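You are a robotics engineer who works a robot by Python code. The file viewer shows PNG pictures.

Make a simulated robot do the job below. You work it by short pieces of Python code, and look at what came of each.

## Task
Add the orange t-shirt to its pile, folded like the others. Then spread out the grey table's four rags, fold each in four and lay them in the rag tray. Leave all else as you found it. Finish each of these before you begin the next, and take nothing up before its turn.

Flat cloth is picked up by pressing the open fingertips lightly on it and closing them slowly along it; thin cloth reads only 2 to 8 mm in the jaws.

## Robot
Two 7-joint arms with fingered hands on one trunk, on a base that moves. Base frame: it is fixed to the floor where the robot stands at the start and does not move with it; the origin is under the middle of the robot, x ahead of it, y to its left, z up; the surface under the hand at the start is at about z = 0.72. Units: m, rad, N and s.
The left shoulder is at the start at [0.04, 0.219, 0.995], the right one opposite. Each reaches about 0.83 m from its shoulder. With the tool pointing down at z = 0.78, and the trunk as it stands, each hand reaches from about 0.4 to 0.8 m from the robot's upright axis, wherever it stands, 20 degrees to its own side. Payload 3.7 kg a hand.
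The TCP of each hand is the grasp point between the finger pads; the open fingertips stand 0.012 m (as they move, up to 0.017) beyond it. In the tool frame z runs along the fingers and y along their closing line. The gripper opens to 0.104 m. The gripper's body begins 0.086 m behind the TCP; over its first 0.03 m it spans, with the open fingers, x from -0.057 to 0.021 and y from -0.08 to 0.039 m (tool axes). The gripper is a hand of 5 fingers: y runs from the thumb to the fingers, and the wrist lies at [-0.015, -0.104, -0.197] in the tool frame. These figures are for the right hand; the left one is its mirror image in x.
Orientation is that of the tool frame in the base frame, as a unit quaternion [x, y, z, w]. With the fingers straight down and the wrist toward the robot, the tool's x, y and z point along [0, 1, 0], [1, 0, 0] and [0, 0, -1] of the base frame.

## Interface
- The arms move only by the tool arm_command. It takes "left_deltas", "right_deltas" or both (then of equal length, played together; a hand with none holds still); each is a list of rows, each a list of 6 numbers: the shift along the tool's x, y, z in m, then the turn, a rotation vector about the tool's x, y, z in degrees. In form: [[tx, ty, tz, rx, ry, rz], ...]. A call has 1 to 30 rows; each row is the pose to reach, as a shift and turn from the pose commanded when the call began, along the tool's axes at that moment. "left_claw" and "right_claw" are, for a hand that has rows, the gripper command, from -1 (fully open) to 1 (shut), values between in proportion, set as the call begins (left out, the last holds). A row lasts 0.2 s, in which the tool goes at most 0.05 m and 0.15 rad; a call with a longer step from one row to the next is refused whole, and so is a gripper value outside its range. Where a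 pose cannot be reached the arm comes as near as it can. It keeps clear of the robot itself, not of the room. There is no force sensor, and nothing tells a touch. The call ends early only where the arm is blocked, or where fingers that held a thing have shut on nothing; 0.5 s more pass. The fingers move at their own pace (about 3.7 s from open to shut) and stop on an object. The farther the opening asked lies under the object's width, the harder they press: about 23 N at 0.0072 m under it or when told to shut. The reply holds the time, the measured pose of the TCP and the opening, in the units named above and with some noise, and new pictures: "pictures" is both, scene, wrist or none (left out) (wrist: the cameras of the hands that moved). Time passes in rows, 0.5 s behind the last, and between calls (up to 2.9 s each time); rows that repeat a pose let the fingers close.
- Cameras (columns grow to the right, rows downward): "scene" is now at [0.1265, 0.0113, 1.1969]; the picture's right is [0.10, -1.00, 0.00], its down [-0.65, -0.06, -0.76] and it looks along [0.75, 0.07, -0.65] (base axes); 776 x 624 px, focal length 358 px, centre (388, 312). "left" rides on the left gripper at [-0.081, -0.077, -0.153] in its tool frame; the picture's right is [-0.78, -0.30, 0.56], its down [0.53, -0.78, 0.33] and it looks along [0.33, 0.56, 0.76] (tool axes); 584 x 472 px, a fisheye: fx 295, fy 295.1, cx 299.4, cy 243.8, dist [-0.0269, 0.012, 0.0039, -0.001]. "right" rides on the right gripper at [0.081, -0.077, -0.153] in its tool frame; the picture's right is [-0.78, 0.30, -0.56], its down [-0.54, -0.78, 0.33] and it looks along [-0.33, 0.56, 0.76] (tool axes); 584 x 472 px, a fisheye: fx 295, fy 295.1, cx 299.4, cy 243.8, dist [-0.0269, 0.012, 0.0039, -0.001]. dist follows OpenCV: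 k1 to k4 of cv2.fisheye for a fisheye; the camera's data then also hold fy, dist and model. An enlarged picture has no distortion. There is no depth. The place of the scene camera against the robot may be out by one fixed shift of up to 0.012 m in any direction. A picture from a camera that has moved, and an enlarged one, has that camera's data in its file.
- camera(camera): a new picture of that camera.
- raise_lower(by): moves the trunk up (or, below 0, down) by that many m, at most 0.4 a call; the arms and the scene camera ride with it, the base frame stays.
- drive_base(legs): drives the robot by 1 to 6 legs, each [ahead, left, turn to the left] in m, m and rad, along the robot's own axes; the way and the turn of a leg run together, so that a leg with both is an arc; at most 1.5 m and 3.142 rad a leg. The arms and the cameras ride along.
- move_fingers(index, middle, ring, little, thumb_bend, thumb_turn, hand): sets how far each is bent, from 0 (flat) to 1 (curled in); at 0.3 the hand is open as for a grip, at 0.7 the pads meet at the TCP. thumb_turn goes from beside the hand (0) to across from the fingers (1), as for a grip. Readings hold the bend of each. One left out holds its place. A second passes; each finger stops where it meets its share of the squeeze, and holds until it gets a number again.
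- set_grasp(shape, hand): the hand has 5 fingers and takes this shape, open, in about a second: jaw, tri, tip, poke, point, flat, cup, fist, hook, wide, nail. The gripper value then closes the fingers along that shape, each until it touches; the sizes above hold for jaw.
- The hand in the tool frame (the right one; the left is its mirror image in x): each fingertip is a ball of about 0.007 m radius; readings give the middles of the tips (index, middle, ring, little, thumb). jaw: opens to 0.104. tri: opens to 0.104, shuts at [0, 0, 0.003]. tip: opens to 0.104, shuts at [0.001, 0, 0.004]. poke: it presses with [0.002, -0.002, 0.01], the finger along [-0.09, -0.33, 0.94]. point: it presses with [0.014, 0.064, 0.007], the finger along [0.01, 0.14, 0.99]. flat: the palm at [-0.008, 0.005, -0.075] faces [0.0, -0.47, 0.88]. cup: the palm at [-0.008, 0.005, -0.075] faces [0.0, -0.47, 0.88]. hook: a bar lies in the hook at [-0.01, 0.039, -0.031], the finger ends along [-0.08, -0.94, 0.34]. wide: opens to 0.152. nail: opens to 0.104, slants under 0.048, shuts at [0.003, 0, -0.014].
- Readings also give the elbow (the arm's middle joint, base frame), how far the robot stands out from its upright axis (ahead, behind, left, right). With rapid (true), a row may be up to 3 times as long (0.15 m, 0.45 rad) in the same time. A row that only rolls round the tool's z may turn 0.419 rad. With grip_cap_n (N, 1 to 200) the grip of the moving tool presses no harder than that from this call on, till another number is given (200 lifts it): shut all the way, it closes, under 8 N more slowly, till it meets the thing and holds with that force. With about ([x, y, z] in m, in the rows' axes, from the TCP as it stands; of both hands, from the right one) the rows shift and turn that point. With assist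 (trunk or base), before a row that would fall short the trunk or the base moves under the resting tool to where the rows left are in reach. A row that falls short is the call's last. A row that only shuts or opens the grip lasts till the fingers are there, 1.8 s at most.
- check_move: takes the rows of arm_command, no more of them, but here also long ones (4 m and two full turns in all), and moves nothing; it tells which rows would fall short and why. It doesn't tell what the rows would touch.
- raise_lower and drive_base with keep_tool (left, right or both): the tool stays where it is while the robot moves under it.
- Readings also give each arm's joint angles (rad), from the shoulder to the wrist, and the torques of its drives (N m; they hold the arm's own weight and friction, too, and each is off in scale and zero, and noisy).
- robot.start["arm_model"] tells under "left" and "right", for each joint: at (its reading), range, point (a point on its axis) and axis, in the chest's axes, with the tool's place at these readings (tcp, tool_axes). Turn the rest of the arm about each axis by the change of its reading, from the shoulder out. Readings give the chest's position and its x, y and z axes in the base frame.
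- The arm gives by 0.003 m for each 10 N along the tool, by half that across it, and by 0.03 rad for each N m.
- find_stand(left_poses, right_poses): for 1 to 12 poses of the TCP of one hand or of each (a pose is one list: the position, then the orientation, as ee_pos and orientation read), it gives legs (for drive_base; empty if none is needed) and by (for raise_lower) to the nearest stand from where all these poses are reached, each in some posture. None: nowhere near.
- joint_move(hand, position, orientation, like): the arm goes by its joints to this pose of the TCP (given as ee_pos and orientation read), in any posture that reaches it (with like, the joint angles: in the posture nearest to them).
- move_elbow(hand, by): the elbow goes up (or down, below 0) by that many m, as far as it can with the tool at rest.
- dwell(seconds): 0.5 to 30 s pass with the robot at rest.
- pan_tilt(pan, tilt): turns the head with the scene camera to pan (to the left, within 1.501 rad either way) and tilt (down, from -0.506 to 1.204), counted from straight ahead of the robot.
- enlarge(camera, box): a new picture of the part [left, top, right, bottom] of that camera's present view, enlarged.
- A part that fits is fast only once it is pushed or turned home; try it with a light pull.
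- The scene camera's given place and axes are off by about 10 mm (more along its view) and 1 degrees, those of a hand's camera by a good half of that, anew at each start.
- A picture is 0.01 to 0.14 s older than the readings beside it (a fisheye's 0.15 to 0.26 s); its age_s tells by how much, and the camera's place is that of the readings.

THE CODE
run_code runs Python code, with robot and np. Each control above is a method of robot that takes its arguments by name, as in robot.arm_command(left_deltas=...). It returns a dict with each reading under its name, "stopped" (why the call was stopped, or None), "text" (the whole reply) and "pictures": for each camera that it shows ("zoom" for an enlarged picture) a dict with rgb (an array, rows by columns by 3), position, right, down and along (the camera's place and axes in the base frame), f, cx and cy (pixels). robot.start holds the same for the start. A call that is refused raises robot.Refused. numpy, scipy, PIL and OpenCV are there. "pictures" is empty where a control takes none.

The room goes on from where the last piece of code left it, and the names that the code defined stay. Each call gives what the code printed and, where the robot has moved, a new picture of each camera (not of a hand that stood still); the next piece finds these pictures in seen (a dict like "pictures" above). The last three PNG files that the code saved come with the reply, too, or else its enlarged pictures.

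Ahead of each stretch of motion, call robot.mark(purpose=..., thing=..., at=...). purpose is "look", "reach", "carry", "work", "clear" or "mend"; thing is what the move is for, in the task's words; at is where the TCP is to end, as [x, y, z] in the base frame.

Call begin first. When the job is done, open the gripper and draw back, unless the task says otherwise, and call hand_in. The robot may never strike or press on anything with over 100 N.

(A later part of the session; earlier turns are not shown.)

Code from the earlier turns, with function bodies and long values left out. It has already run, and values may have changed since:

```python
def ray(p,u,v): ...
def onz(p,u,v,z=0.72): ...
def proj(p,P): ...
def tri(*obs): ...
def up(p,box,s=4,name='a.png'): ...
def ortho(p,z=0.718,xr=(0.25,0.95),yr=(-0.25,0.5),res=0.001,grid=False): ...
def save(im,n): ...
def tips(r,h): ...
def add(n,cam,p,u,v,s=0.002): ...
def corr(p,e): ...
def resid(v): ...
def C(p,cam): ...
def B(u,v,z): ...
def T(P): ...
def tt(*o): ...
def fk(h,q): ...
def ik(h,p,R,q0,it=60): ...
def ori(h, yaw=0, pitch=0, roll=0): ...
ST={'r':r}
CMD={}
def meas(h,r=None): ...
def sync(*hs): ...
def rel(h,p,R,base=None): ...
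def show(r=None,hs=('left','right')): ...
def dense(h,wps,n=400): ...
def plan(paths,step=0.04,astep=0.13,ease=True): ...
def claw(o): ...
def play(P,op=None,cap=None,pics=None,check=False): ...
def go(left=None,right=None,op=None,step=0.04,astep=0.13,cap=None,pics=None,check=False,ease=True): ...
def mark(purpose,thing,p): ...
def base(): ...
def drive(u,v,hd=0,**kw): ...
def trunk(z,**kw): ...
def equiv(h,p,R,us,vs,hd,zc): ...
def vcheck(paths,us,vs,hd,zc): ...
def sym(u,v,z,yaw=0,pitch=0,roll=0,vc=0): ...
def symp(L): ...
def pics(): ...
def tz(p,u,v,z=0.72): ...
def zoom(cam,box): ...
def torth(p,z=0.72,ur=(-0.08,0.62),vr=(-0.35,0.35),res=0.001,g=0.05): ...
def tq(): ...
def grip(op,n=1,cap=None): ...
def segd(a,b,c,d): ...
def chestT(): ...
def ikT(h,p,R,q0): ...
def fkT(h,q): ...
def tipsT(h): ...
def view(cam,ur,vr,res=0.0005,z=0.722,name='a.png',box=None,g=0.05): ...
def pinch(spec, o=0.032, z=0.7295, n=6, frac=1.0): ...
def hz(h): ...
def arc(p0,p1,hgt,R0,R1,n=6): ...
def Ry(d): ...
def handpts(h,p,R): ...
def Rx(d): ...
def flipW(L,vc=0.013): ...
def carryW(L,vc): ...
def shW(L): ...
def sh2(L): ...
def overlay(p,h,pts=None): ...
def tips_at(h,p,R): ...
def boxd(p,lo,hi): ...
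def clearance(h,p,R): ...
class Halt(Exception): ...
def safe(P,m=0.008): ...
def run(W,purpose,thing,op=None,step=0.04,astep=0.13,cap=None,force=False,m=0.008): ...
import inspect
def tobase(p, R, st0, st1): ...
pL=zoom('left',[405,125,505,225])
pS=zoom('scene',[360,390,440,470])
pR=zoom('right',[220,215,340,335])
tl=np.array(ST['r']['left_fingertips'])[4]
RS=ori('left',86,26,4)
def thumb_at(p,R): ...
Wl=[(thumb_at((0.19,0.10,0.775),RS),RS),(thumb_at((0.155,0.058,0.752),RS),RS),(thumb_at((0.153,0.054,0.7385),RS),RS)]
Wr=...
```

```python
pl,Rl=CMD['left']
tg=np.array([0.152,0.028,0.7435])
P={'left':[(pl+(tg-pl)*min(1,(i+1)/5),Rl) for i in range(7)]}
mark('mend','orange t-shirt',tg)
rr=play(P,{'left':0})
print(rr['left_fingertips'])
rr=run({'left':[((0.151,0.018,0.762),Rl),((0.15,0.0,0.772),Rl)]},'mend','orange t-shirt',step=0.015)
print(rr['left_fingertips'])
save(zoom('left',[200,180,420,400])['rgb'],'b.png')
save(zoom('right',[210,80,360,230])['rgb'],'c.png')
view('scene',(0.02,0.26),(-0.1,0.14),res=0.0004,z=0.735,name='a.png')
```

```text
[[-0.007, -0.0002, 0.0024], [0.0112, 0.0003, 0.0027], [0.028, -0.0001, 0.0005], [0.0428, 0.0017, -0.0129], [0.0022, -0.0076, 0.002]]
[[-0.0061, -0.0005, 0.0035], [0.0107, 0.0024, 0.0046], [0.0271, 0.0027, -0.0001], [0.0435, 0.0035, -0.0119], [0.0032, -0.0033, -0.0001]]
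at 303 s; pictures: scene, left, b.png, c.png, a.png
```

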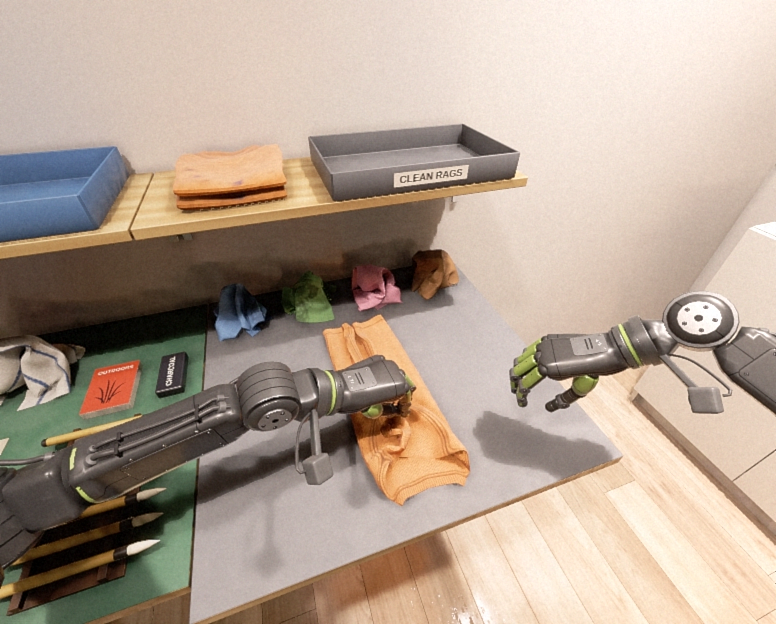

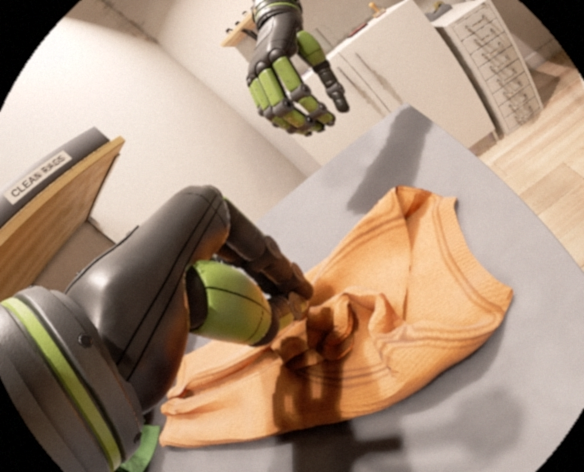

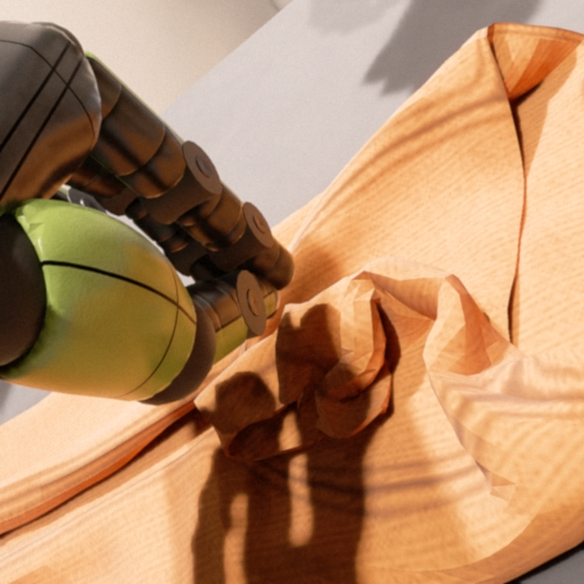

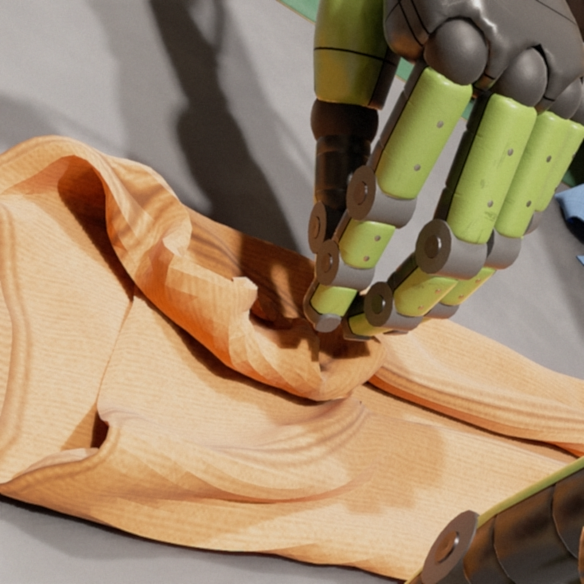

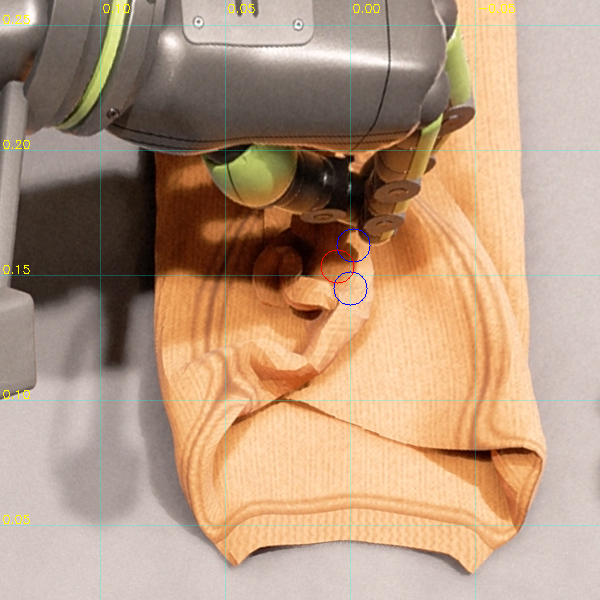

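```python
tl=np.array([0,-0.0225,0.005]); 
Wl=[(thumb_at((0.15,0.04,0.765),RS),RS),(thumb_at((0.149,0.056,0.753),RS),RS),(thumb_at((0.148,0.055,0.744),RS),RS)]
rr=run({'left':Wl},'mend','orange t-shirt',op={'left':0.028},step=0.015)
tl=np.array(ST['r']['left_fingertips'])[4];print(tl)
Wl=[(thumb_at(p,RS),RS) for p in [(0.148,0.05,0.7352),(0.148,0.035,0.7362),(0.148,0.015,0.740),(0.148,0.0,0.743)]]
rr=run({'left':Wl},'mend','orange t-shirt',step=0.012)
print(tipsT('left'))
save(zoom('left',[200,180,420,400])['rgb'],'b.png')
save(zoom('right',[210,80,360,230])['rgb'],'c.png')
view('scene',(0.02,0.26),(-0.1,0.14),res=0.0004,z=0.735,name='a.png')
```

```text
[-0.0002 -0.0216  0.004 ]
[[ 0.1449 -0.0379  0.7608]
 [ 0.1623 -0.0363  0.7617]
 [ 0.1782 -0.033   0.7662]
 [ 0.1924 -0.0289  0.7803]
 [ 0.1483  0.0008  0.7427]]
at 306 s; pictures: scene, left, b.png, c.png, a.png
```

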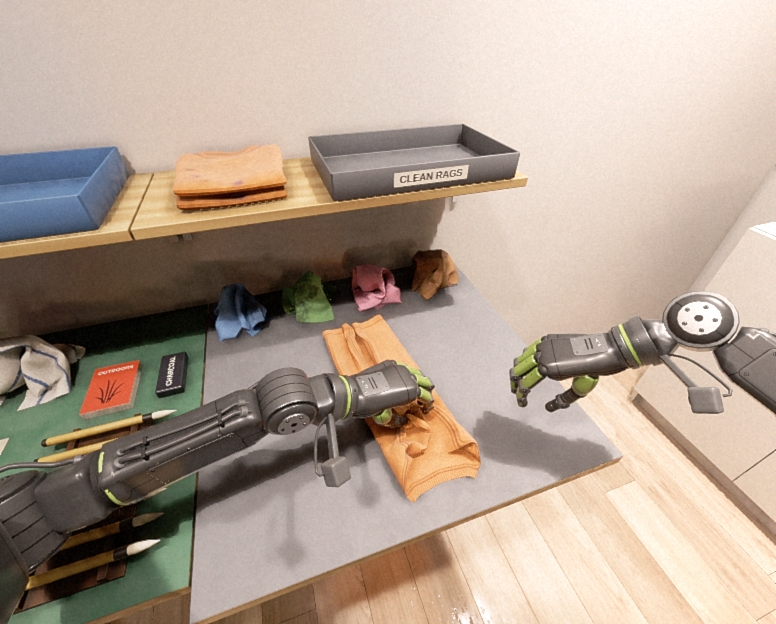

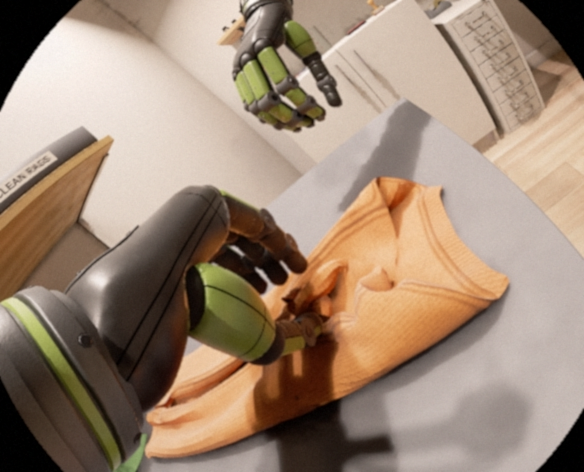

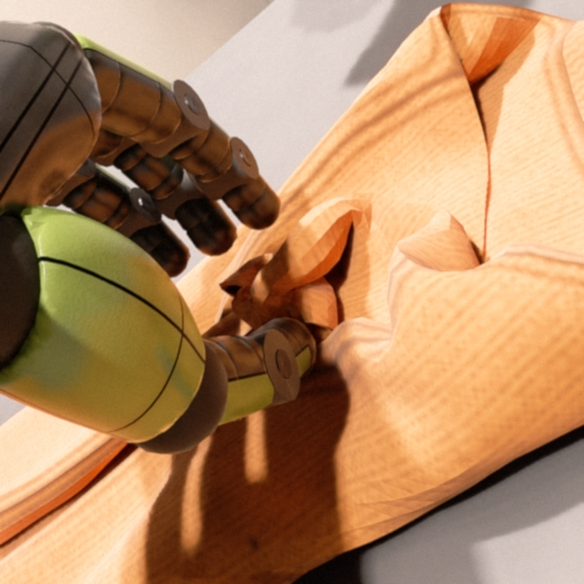

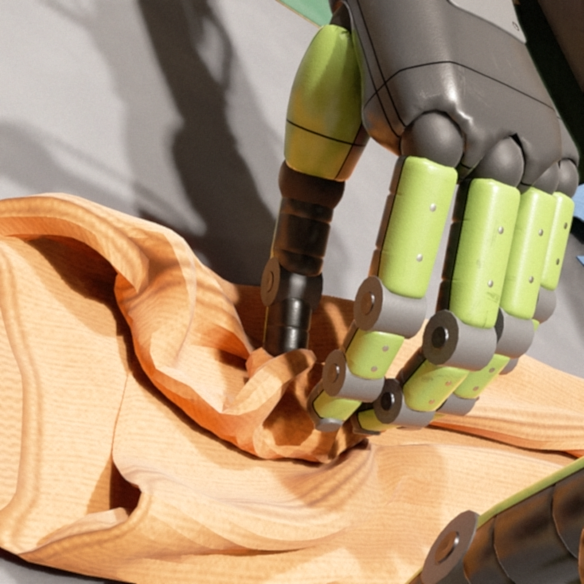

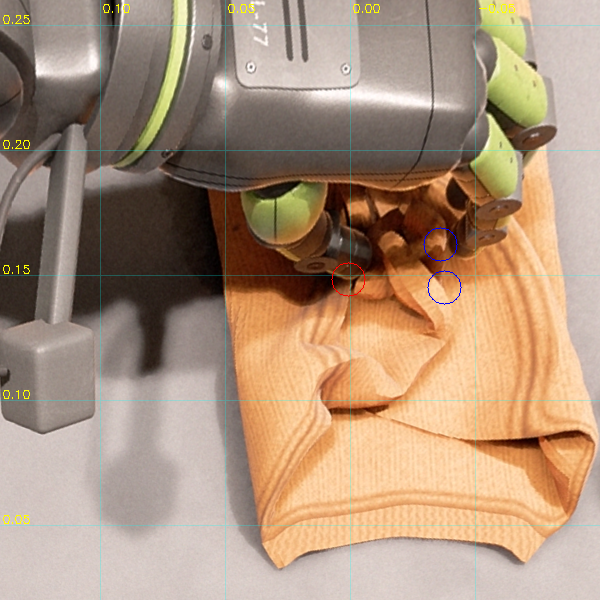

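```python
Wl=[(thumb_at(p,RS),RS) for p in [(0.148,0.0,0.7485),(0.148,-0.02,0.7505),(0.147,-0.045,0.7505),(0.146,-0.062,0.750)]]
rr=run({'left':Wl},'mend','orange t-shirt',step=0.012)
print(tipsT('left'))
save(zoom('left',[200,180,420,400])['rgb'],'b.png')
save(zoom('right',[210,80,360,230])['rgb'],'c.png')
view('scene',(0.02,0.26),(-0.14,0.10),res=0.0004,z=0.735,name='a.png')
```

```text
[[ 0.1434 -0.0999  0.7683]
 [ 0.1608 -0.0982  0.7692]
 [ 0.1767 -0.0949  0.7737]
 [ 0.1908 -0.0909  0.7878]
 [ 0.1468 -0.0612  0.7502]]
at 308 s; pictures: scene, left, b.png, c.png, a.png
```

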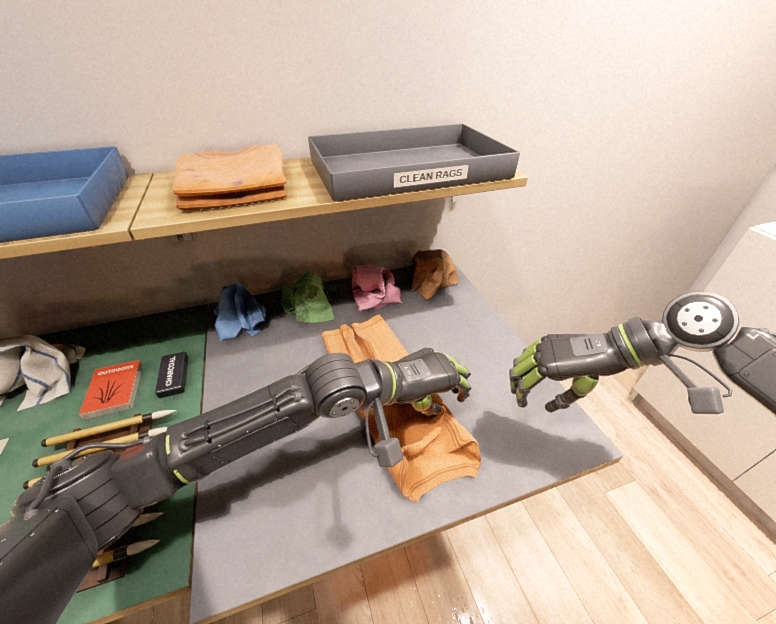

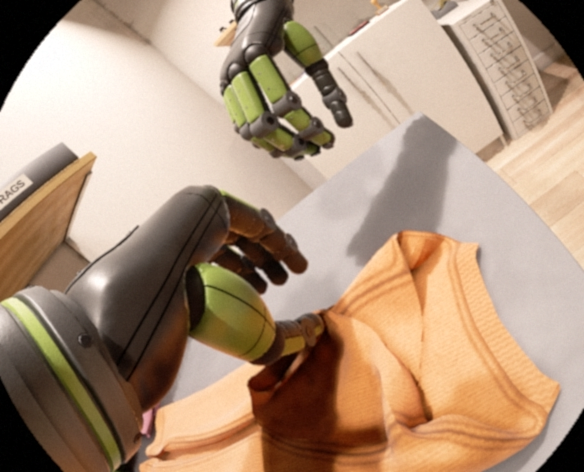

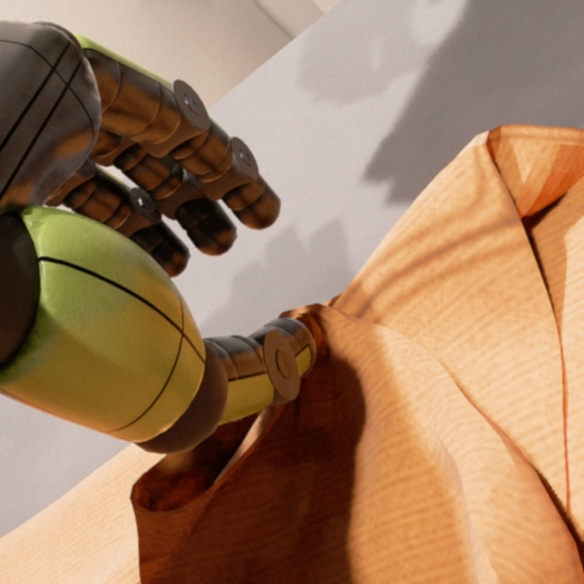

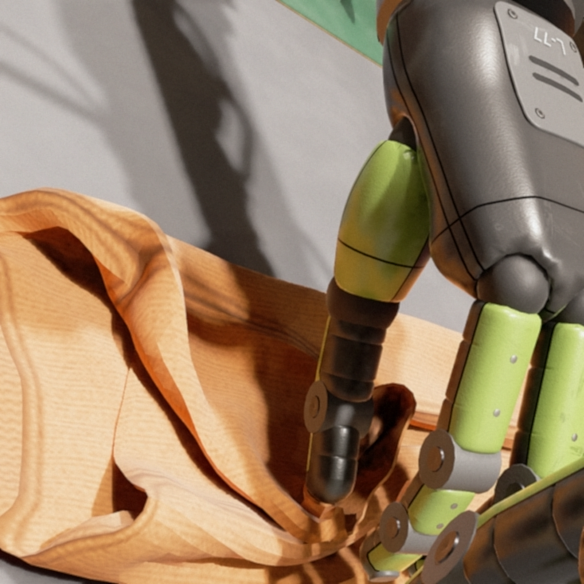

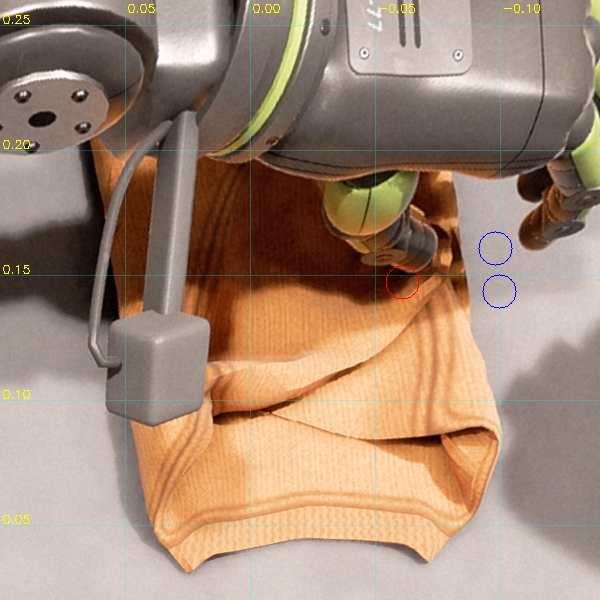

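```python
pl,Rl=CMD['left'];s0=base();s1=(-0.28,-0.015,0)
pL=tobase((0.10,0.10,0.80),ori('left',60,4),s0,s1);pR=tobase((0.10,-0.15,0.80),ori('right',60,4),s0,s1)
print(pL[0],pR[0],CMD['right'][0])
Wl=[(pl+[0,-0.006,0.006],Rl),(pl+[0,-0.006,0.03],Rl),((0.14,0.02,0.80),ori('left',84,15)),pL]
Wr=[CMD['right'],(CMD['right'][0]+[-0.01,0,0],CMD['right'][1]),((0.04,-0.15,0.80),ori('right',48,6)),pR]
P=plan({'left':Wl,'right':Wr});print(len(P['left']),safe(P))
rr=robot.check_move(**{h+'_deltas':[rel(h,*x) for x in P[h]] for h in P}); print(rr['text'][:300])
```

```text
[0.1325 0.1259 0.8   ] [ 0.036  -0.1047  0.8   ] [ 0.08  -0.19   0.805]
8 True
every row is in reach
left fingertips at the last pose, as now bent (base frame): [[0.451, 0.218, 0.797], [0.468, 0.219, 0.797], [0.485, 0.22, 0.801], [0.5, 0.218, 0.813], [0.456, 0.262, 0.795]]
right fingertips at the last pose, as now bent (base frame): [[0.352, 0.036, 0.798], [0.361, 0.022, 0.798
at 308 s; pictures: scene
```

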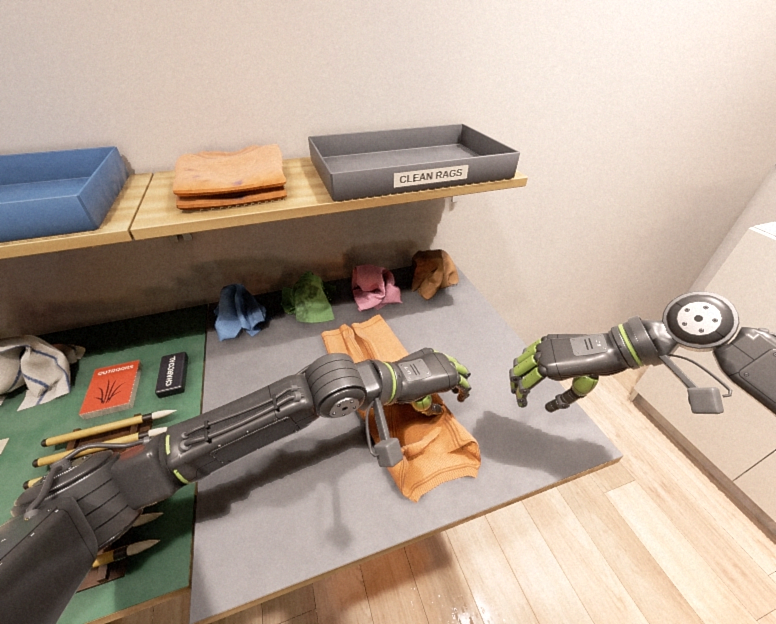

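```python
rr=run({'left':Wl,'right':Wr},'mend','orange t-shirt',op={'left':0.036,'right':0.036},step=0.03)
mark('mend','orange t-shirt',(0.10,-0.15,0.80))
drive(*s1)
show()
view('scene',(-0.02,0.48),(-0.25,0.25),res=0.0007,z=0.728,name='a.png')
save(zoom('right',[100,130,400,400])['rgb'],'c.png')
```

```text
base [-0.28  -0.014 -0.288] None
left p [0.0989 0.102  0.8003] err [0. 0. 0.] ang 0.0 open 0.0346 q [0.885, 1.004, -1.007, 2.251, 1.215, -1.044, 0.082] elb [-0.0918  0.4628  0.9432]
right p [ 0.0992 -0.1485  0.8005] err [0. 0. 0.] ang 0.0 open 0.0352 q [0.88, 1.063, -1.002, 2.243, 1.276, -1.004, 0.021] elb [-0.1054 -0.5024  0.9521]
t 312.6 stopped None chest [-0.2808 -0.0153  1.0505]
at 313 s; pictures: scene, right, left, a.png, c.png
```

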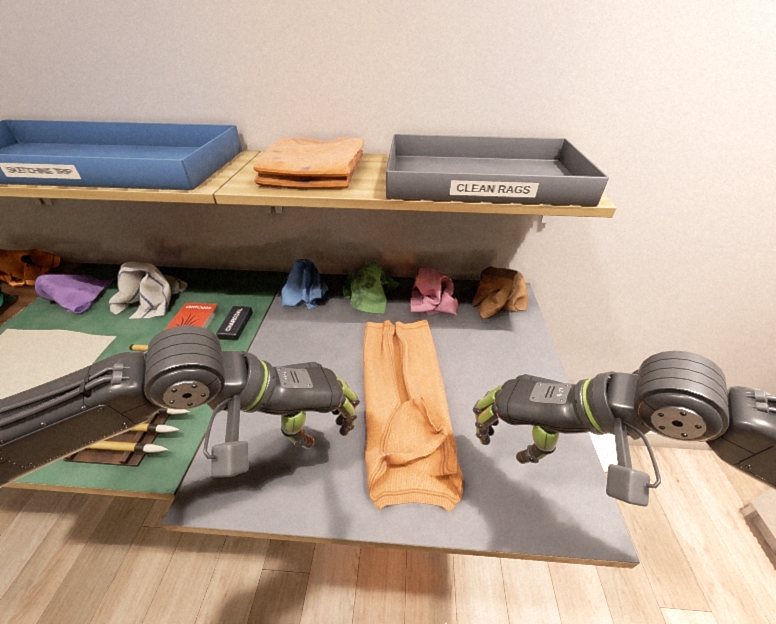

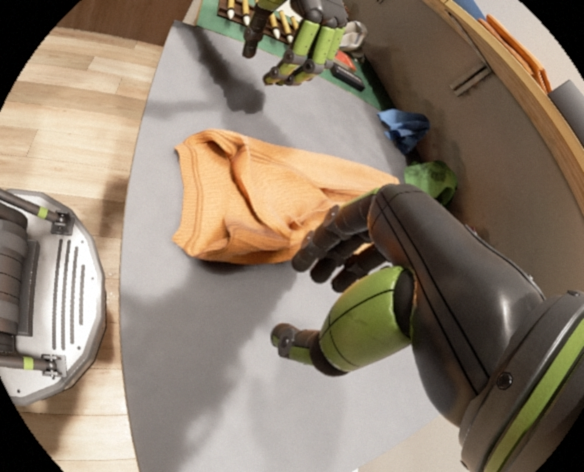

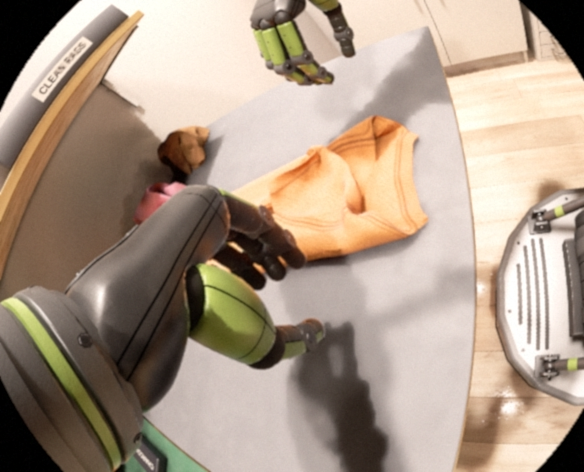

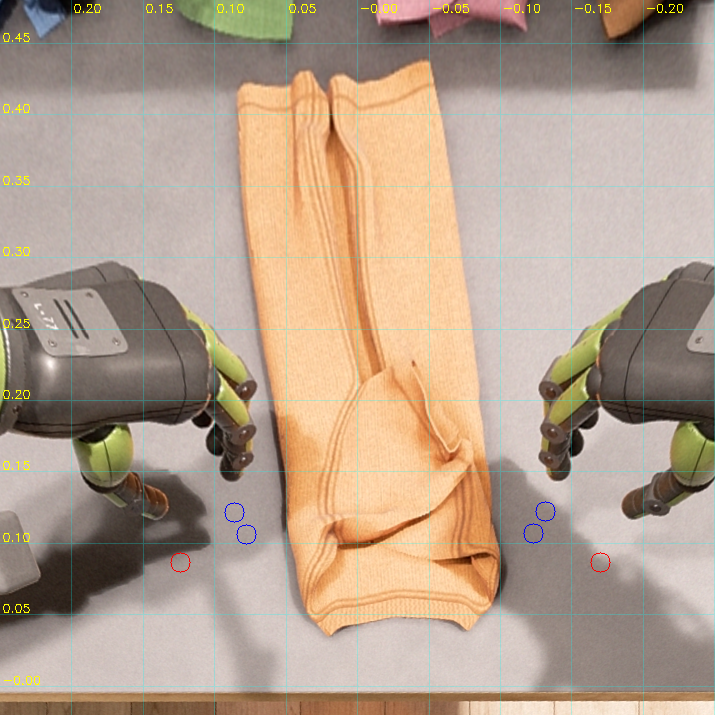

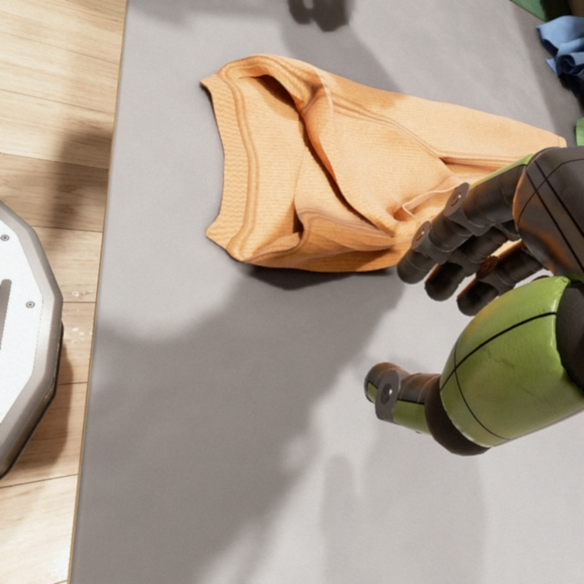

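```python
import linecache
fn=inspect.getsourcefile(flipW) or flipW.__code__.co_filename
print(fn)
ks=[k for k in linecache.cache if k.startswith(fn[:5])]
print(len(ks),ks[:5])
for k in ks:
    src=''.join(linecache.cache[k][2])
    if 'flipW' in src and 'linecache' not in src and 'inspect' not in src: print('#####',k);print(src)
```

```text
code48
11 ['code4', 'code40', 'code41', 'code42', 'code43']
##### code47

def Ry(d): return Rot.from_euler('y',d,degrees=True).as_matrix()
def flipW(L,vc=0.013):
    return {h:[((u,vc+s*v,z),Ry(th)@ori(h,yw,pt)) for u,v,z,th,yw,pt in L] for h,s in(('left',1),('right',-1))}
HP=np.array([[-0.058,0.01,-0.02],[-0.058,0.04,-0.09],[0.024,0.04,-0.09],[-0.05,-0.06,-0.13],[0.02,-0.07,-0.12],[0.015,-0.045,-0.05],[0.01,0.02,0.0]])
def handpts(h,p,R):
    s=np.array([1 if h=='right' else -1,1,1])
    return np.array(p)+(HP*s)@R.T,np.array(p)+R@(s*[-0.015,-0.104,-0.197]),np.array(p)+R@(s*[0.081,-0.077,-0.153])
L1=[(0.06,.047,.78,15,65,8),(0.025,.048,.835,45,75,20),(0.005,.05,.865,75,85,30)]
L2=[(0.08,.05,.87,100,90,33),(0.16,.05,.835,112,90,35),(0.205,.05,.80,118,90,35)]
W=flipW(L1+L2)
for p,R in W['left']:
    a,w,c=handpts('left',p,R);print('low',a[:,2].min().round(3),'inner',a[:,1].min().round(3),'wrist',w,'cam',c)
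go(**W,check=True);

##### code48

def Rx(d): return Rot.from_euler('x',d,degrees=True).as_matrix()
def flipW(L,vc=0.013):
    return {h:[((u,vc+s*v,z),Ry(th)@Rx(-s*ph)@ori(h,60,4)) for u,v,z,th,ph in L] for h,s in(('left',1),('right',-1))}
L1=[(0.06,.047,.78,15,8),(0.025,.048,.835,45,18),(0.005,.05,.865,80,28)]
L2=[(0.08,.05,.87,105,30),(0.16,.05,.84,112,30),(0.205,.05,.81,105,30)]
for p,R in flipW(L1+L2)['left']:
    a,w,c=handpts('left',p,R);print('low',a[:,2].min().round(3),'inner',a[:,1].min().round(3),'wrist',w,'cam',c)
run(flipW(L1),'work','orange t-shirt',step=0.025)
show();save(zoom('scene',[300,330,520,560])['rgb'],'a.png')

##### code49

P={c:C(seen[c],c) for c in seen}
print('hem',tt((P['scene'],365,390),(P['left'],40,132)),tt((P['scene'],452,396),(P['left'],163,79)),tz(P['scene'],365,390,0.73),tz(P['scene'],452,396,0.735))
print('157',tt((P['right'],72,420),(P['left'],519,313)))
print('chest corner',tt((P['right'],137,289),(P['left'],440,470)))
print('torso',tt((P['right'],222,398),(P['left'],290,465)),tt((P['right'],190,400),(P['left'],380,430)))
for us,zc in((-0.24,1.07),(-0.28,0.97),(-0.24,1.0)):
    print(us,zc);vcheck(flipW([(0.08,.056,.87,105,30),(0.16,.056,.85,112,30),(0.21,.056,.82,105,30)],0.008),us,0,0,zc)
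at 313 s; pictures: none, as the robot has not moved
```

```python
RL=ori('left',60,4);RR=ori('right',60,4)
W={'left':[((0.078,0.05,0.785),RL),((0.068,0.025,0.757),RL)],'right':[((0.077,-0.10,0.785),RR),((0.066,-0.081,0.757),RR)]}
rr=run(W,'mend','orange t-shirt',step=0.03)
print(tipsT('left'),tipsT('right'))
view('left',(0.0,0.16),(-0.06,0.1),res=0.0003,z=0.726,name='a.png')
view('right',(0.0,0.16),(-0.15,0.01),res=0.0003,z=0.726,name='b.png')
```

```text
[[0.075  0.0011 0.7552]
 [0.0902 0.0091 0.7549]
 [0.104  0.0184 0.7588]
 [0.12   0.0244 0.7706]
 [0.0554 0.0469 0.7521]] [[ 0.0733 -0.0555  0.7541]
 [ 0.0888 -0.064   0.7544]
 [ 0.1035 -0.0725  0.7584]
 [ 0.1147 -0.0792  0.7721]
 [ 0.0529 -0.1027  0.7523]]
at 314 s; pictures: scene, right, left, a.png, b.png
```

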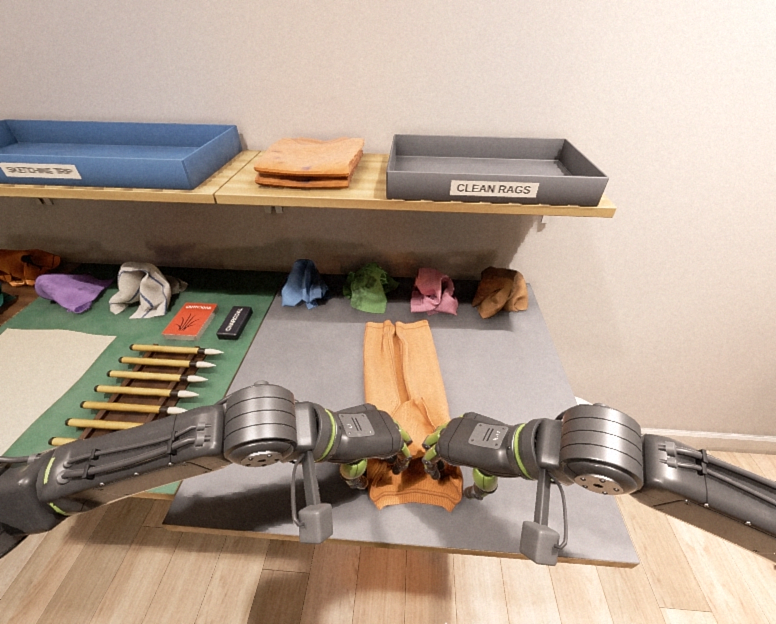

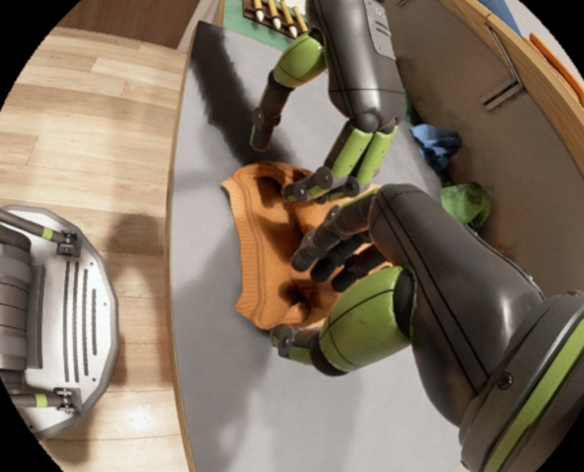

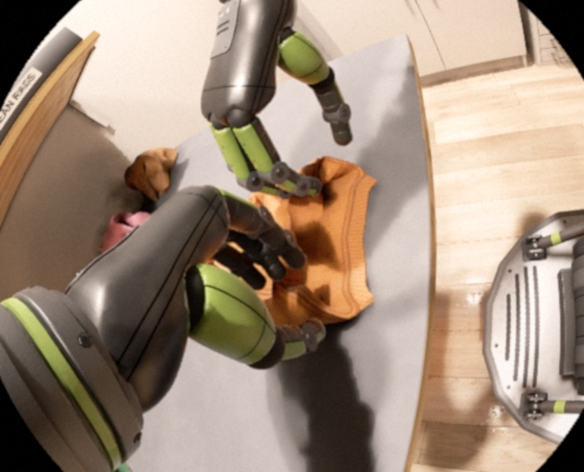

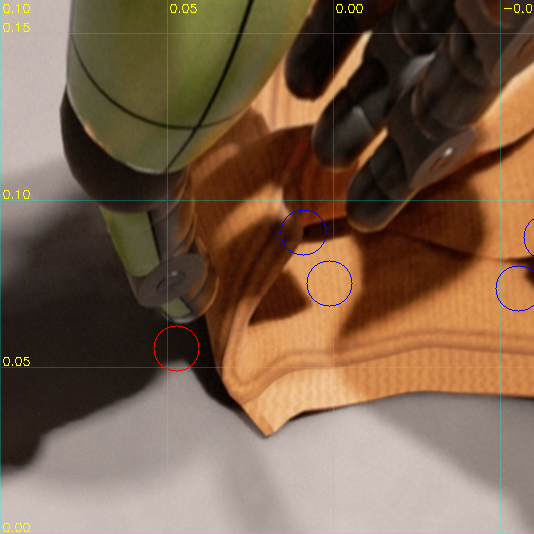

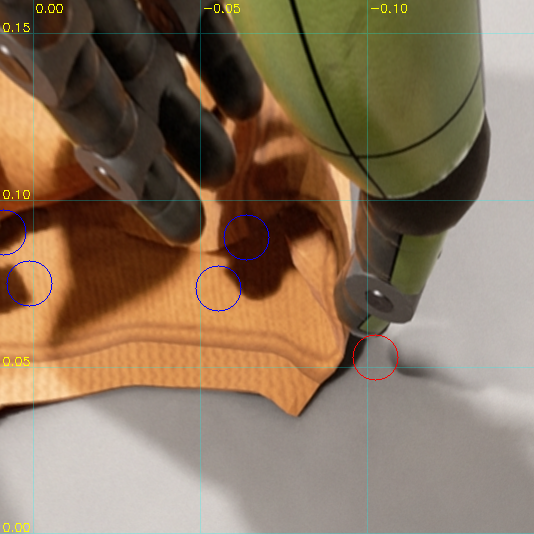

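```python
mark('mend','orange t-shirt',(0.07,-0.074,0.731))
rr=pinch({'left':(0.069,0.025,RL,1),'right':(0.067,-0.082,RR,1)},o=0.036,z=0.7308,n=7,frac=0.4)
print(CMD['left'][0],CMD['right'][0])
save(zoom('right',[170,130,400,380])['rgb'],'b.png');save(zoom('left',[200,130,430,380])['rgb'],'a.png')
```

```text
left touch err [-0.5 -0.1  1.4]
right touch err [-0.1  0.7  2.3]
left open 0.0 tips [[-0.0079, 0.0028, 0.0035], [0.0109, 0.0025, 0.0054], [0.0284, -0.0005, 0.0006], [0.0435, 0.0018, -0.0123], [-0.0011, -0.0108, 0.0041]]
right open 0.0 tips [[0.0058, -0.0006, 0.0026], [-0.011, 0.0062, 0.0048], [-0.0277, -0.0002, 0.0003], [-0.0422, 0.0003, -0.012], [-0.0004, -0.003, 0.0026]]
[0.0726 0.0188 0.7308] [ 0.0706 -0.0758  0.7308]
at 317 s; pictures: scene, right, left, b.png, a.png
```

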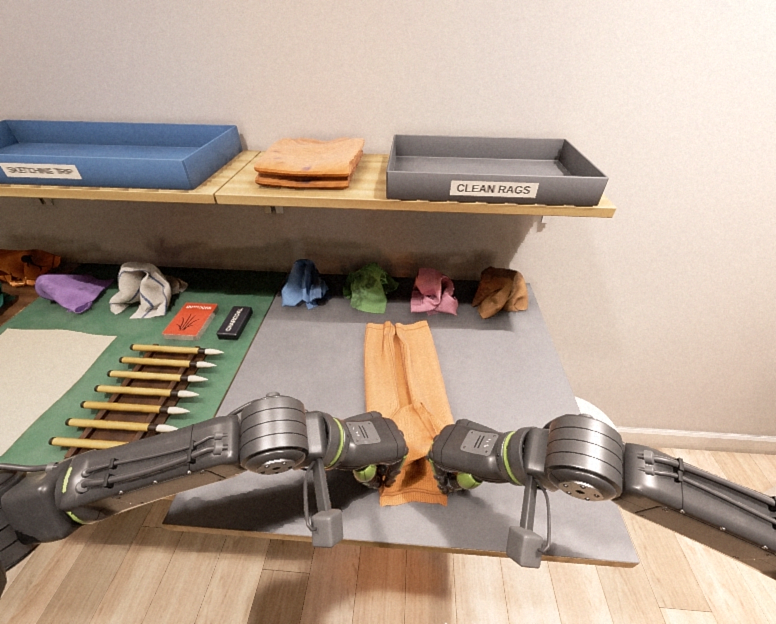

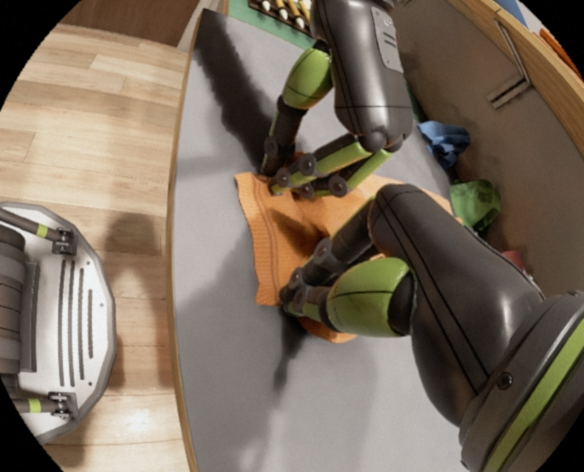

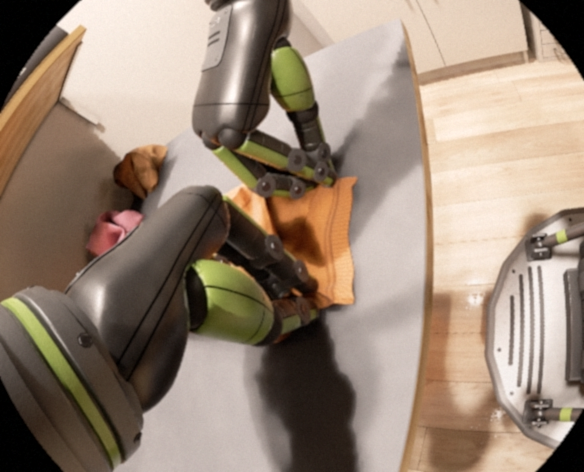

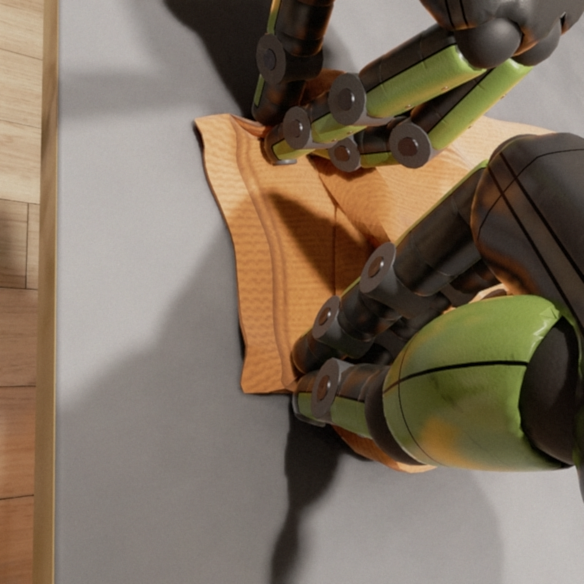

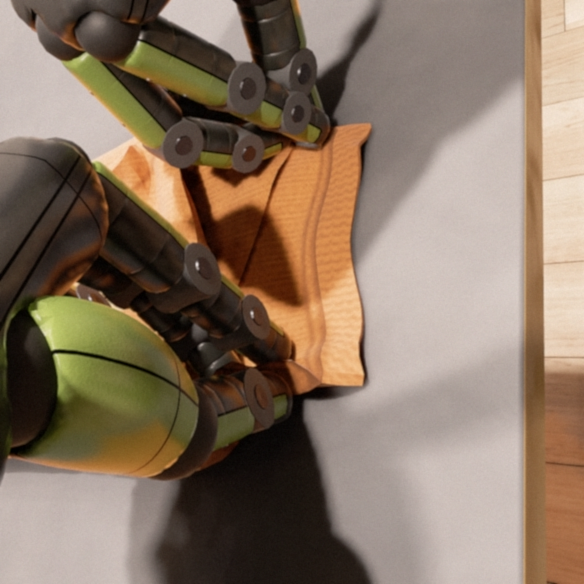

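```python
rr=run(flipW([(0.067,.047,0.76,8,5)],-0.026),'mend','orange t-shirt',step=0.015)
print(rr['right_fingertips'],rr['left_fingertips'])
save(zoom('right',[170,130,400,380])['rgb'],'b.png');save(zoom('left',[200,130,430,380])['rgb'],'a.png')
```

```text
[[0.0055, -0.0009, 0.0033], [-0.0096, 0.0053, 0.0047], [-0.0277, -0.0002, 0.0003], [-0.0422, 0.0003, -0.012], [-0.0016, -0.0018, 0.0024]] [[-0.0079, 0.0028, 0.0035], [0.0115, 0.0028, 0.0036], [0.0284, -0.0005, 0.0006], [0.0435, 0.0018, -0.0123], [-0.0011, -0.0108, 0.0041]]
at 319 s; pictures: scene, right, left, b.png, a.png
```

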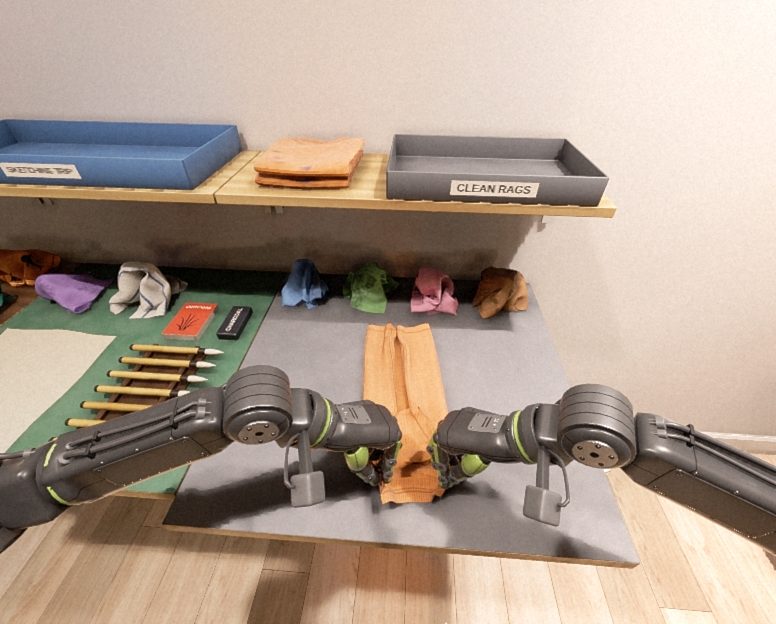

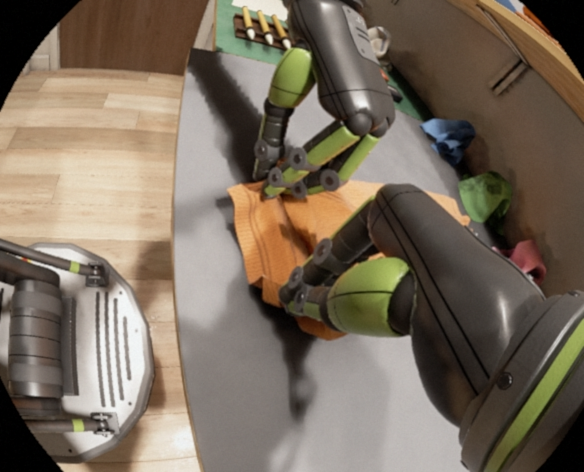

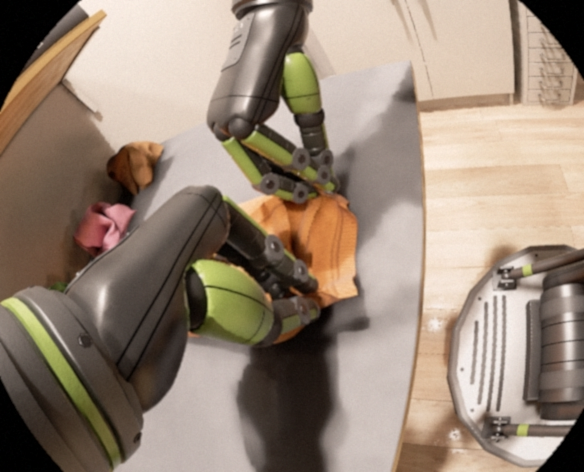

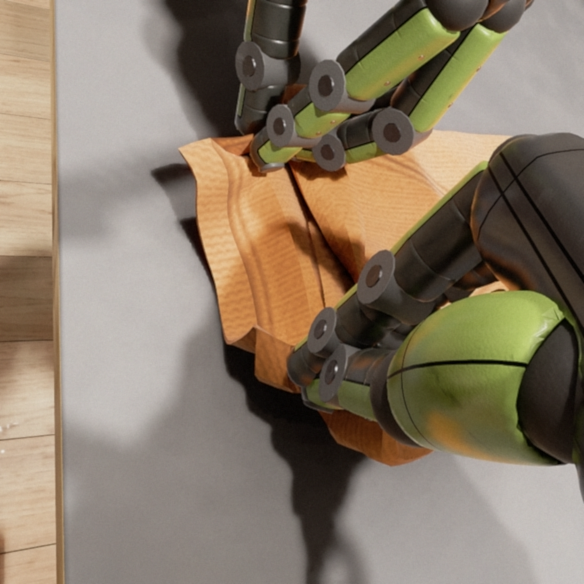

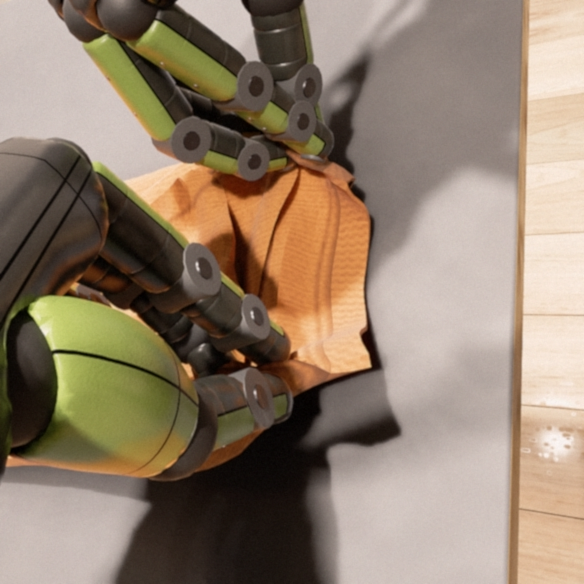

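```python
save(zoom('scene',[360,420,480,520])['rgb'],'a.png');save(zoom('left',[270,150,380,260])['rgb'],'b.png');save(zoom('right',[240,240,360,360])['rgb'],'c.png')
```

```text
at 319 s; pictures: a.png, b.png, c.png
```

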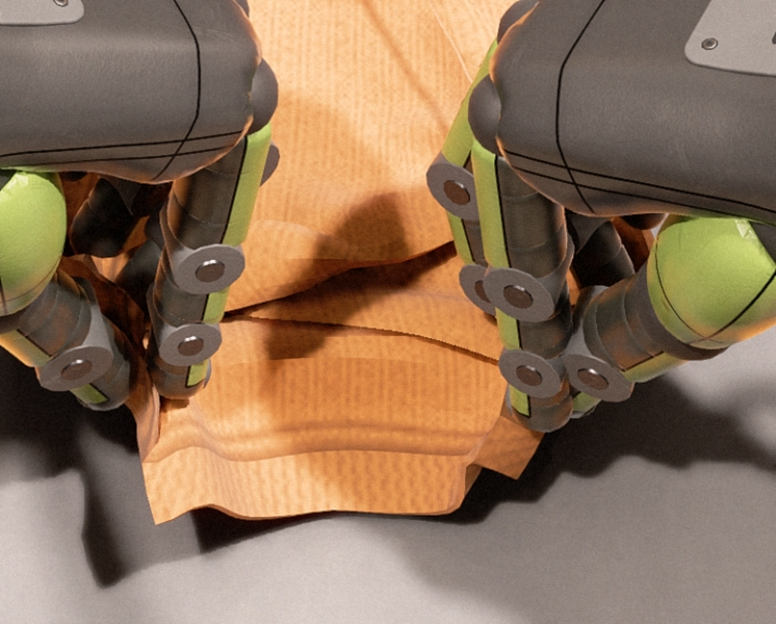

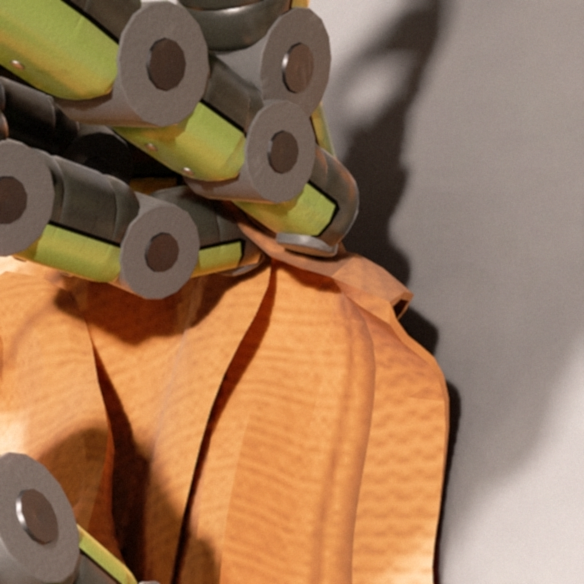

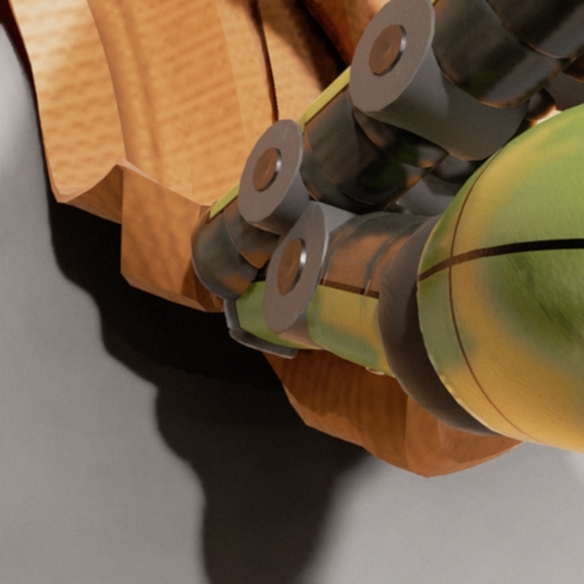

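```python
W={h:flipW([(0.058,.047,.785,17,9)],-0.02)[h]+flipW([(0.025,.048,.835,45,18)],-0.008)[h]+flipW([(0.005,.05,.865,80,28)],0.0)[h] for h in('left','right')}
rr=run(W,'mend','orange t-shirt',step=0.025)
print(rr['right_fingertips'],rr['left_fingertips'])
show();save(zoom('scene',[300,330,520,560])['rgb'],'a.png')
```

```text
[[0.0055, -0.0009, 0.0033], [-0.0104, 0.007, 0.0053], [-0.0277, -0.0002, 0.0003], [-0.0422, 0.0003, -0.012], [-0.0024, -0.0005, 0.0028]] [[-0.0074, 0.0019, 0.0039], [0.0116, 0.0016, 0.0038], [0.0284, -0.0005, 0.0006], [0.0435, 0.0018, -0.0123], [0.0, -0.0109, 0.0036]]
left p [0.0054 0.0512 0.8638] err [ 0.4  1.2 -1.2] ang 0.3 open 0.0 q [0.723, 0.909, -0.911, 1.957, 2.183, -1.185, 0.55] elb [-0.0948  0.4457  0.9039]
right p [ 0.006  -0.0487  0.8651] err [1.  1.3 0.1] ang 0.4 open 0.0 q [0.764, 0.827, -0.956, 1.958, 2.122, -1.145, 0.627] elb [-0.0769 -0.4563  0.8959]
t 321.2 stopped None chest [-0.2806 -0.0143  1.051 ]
at 321 s; pictures: scene, right, left, a.png
```

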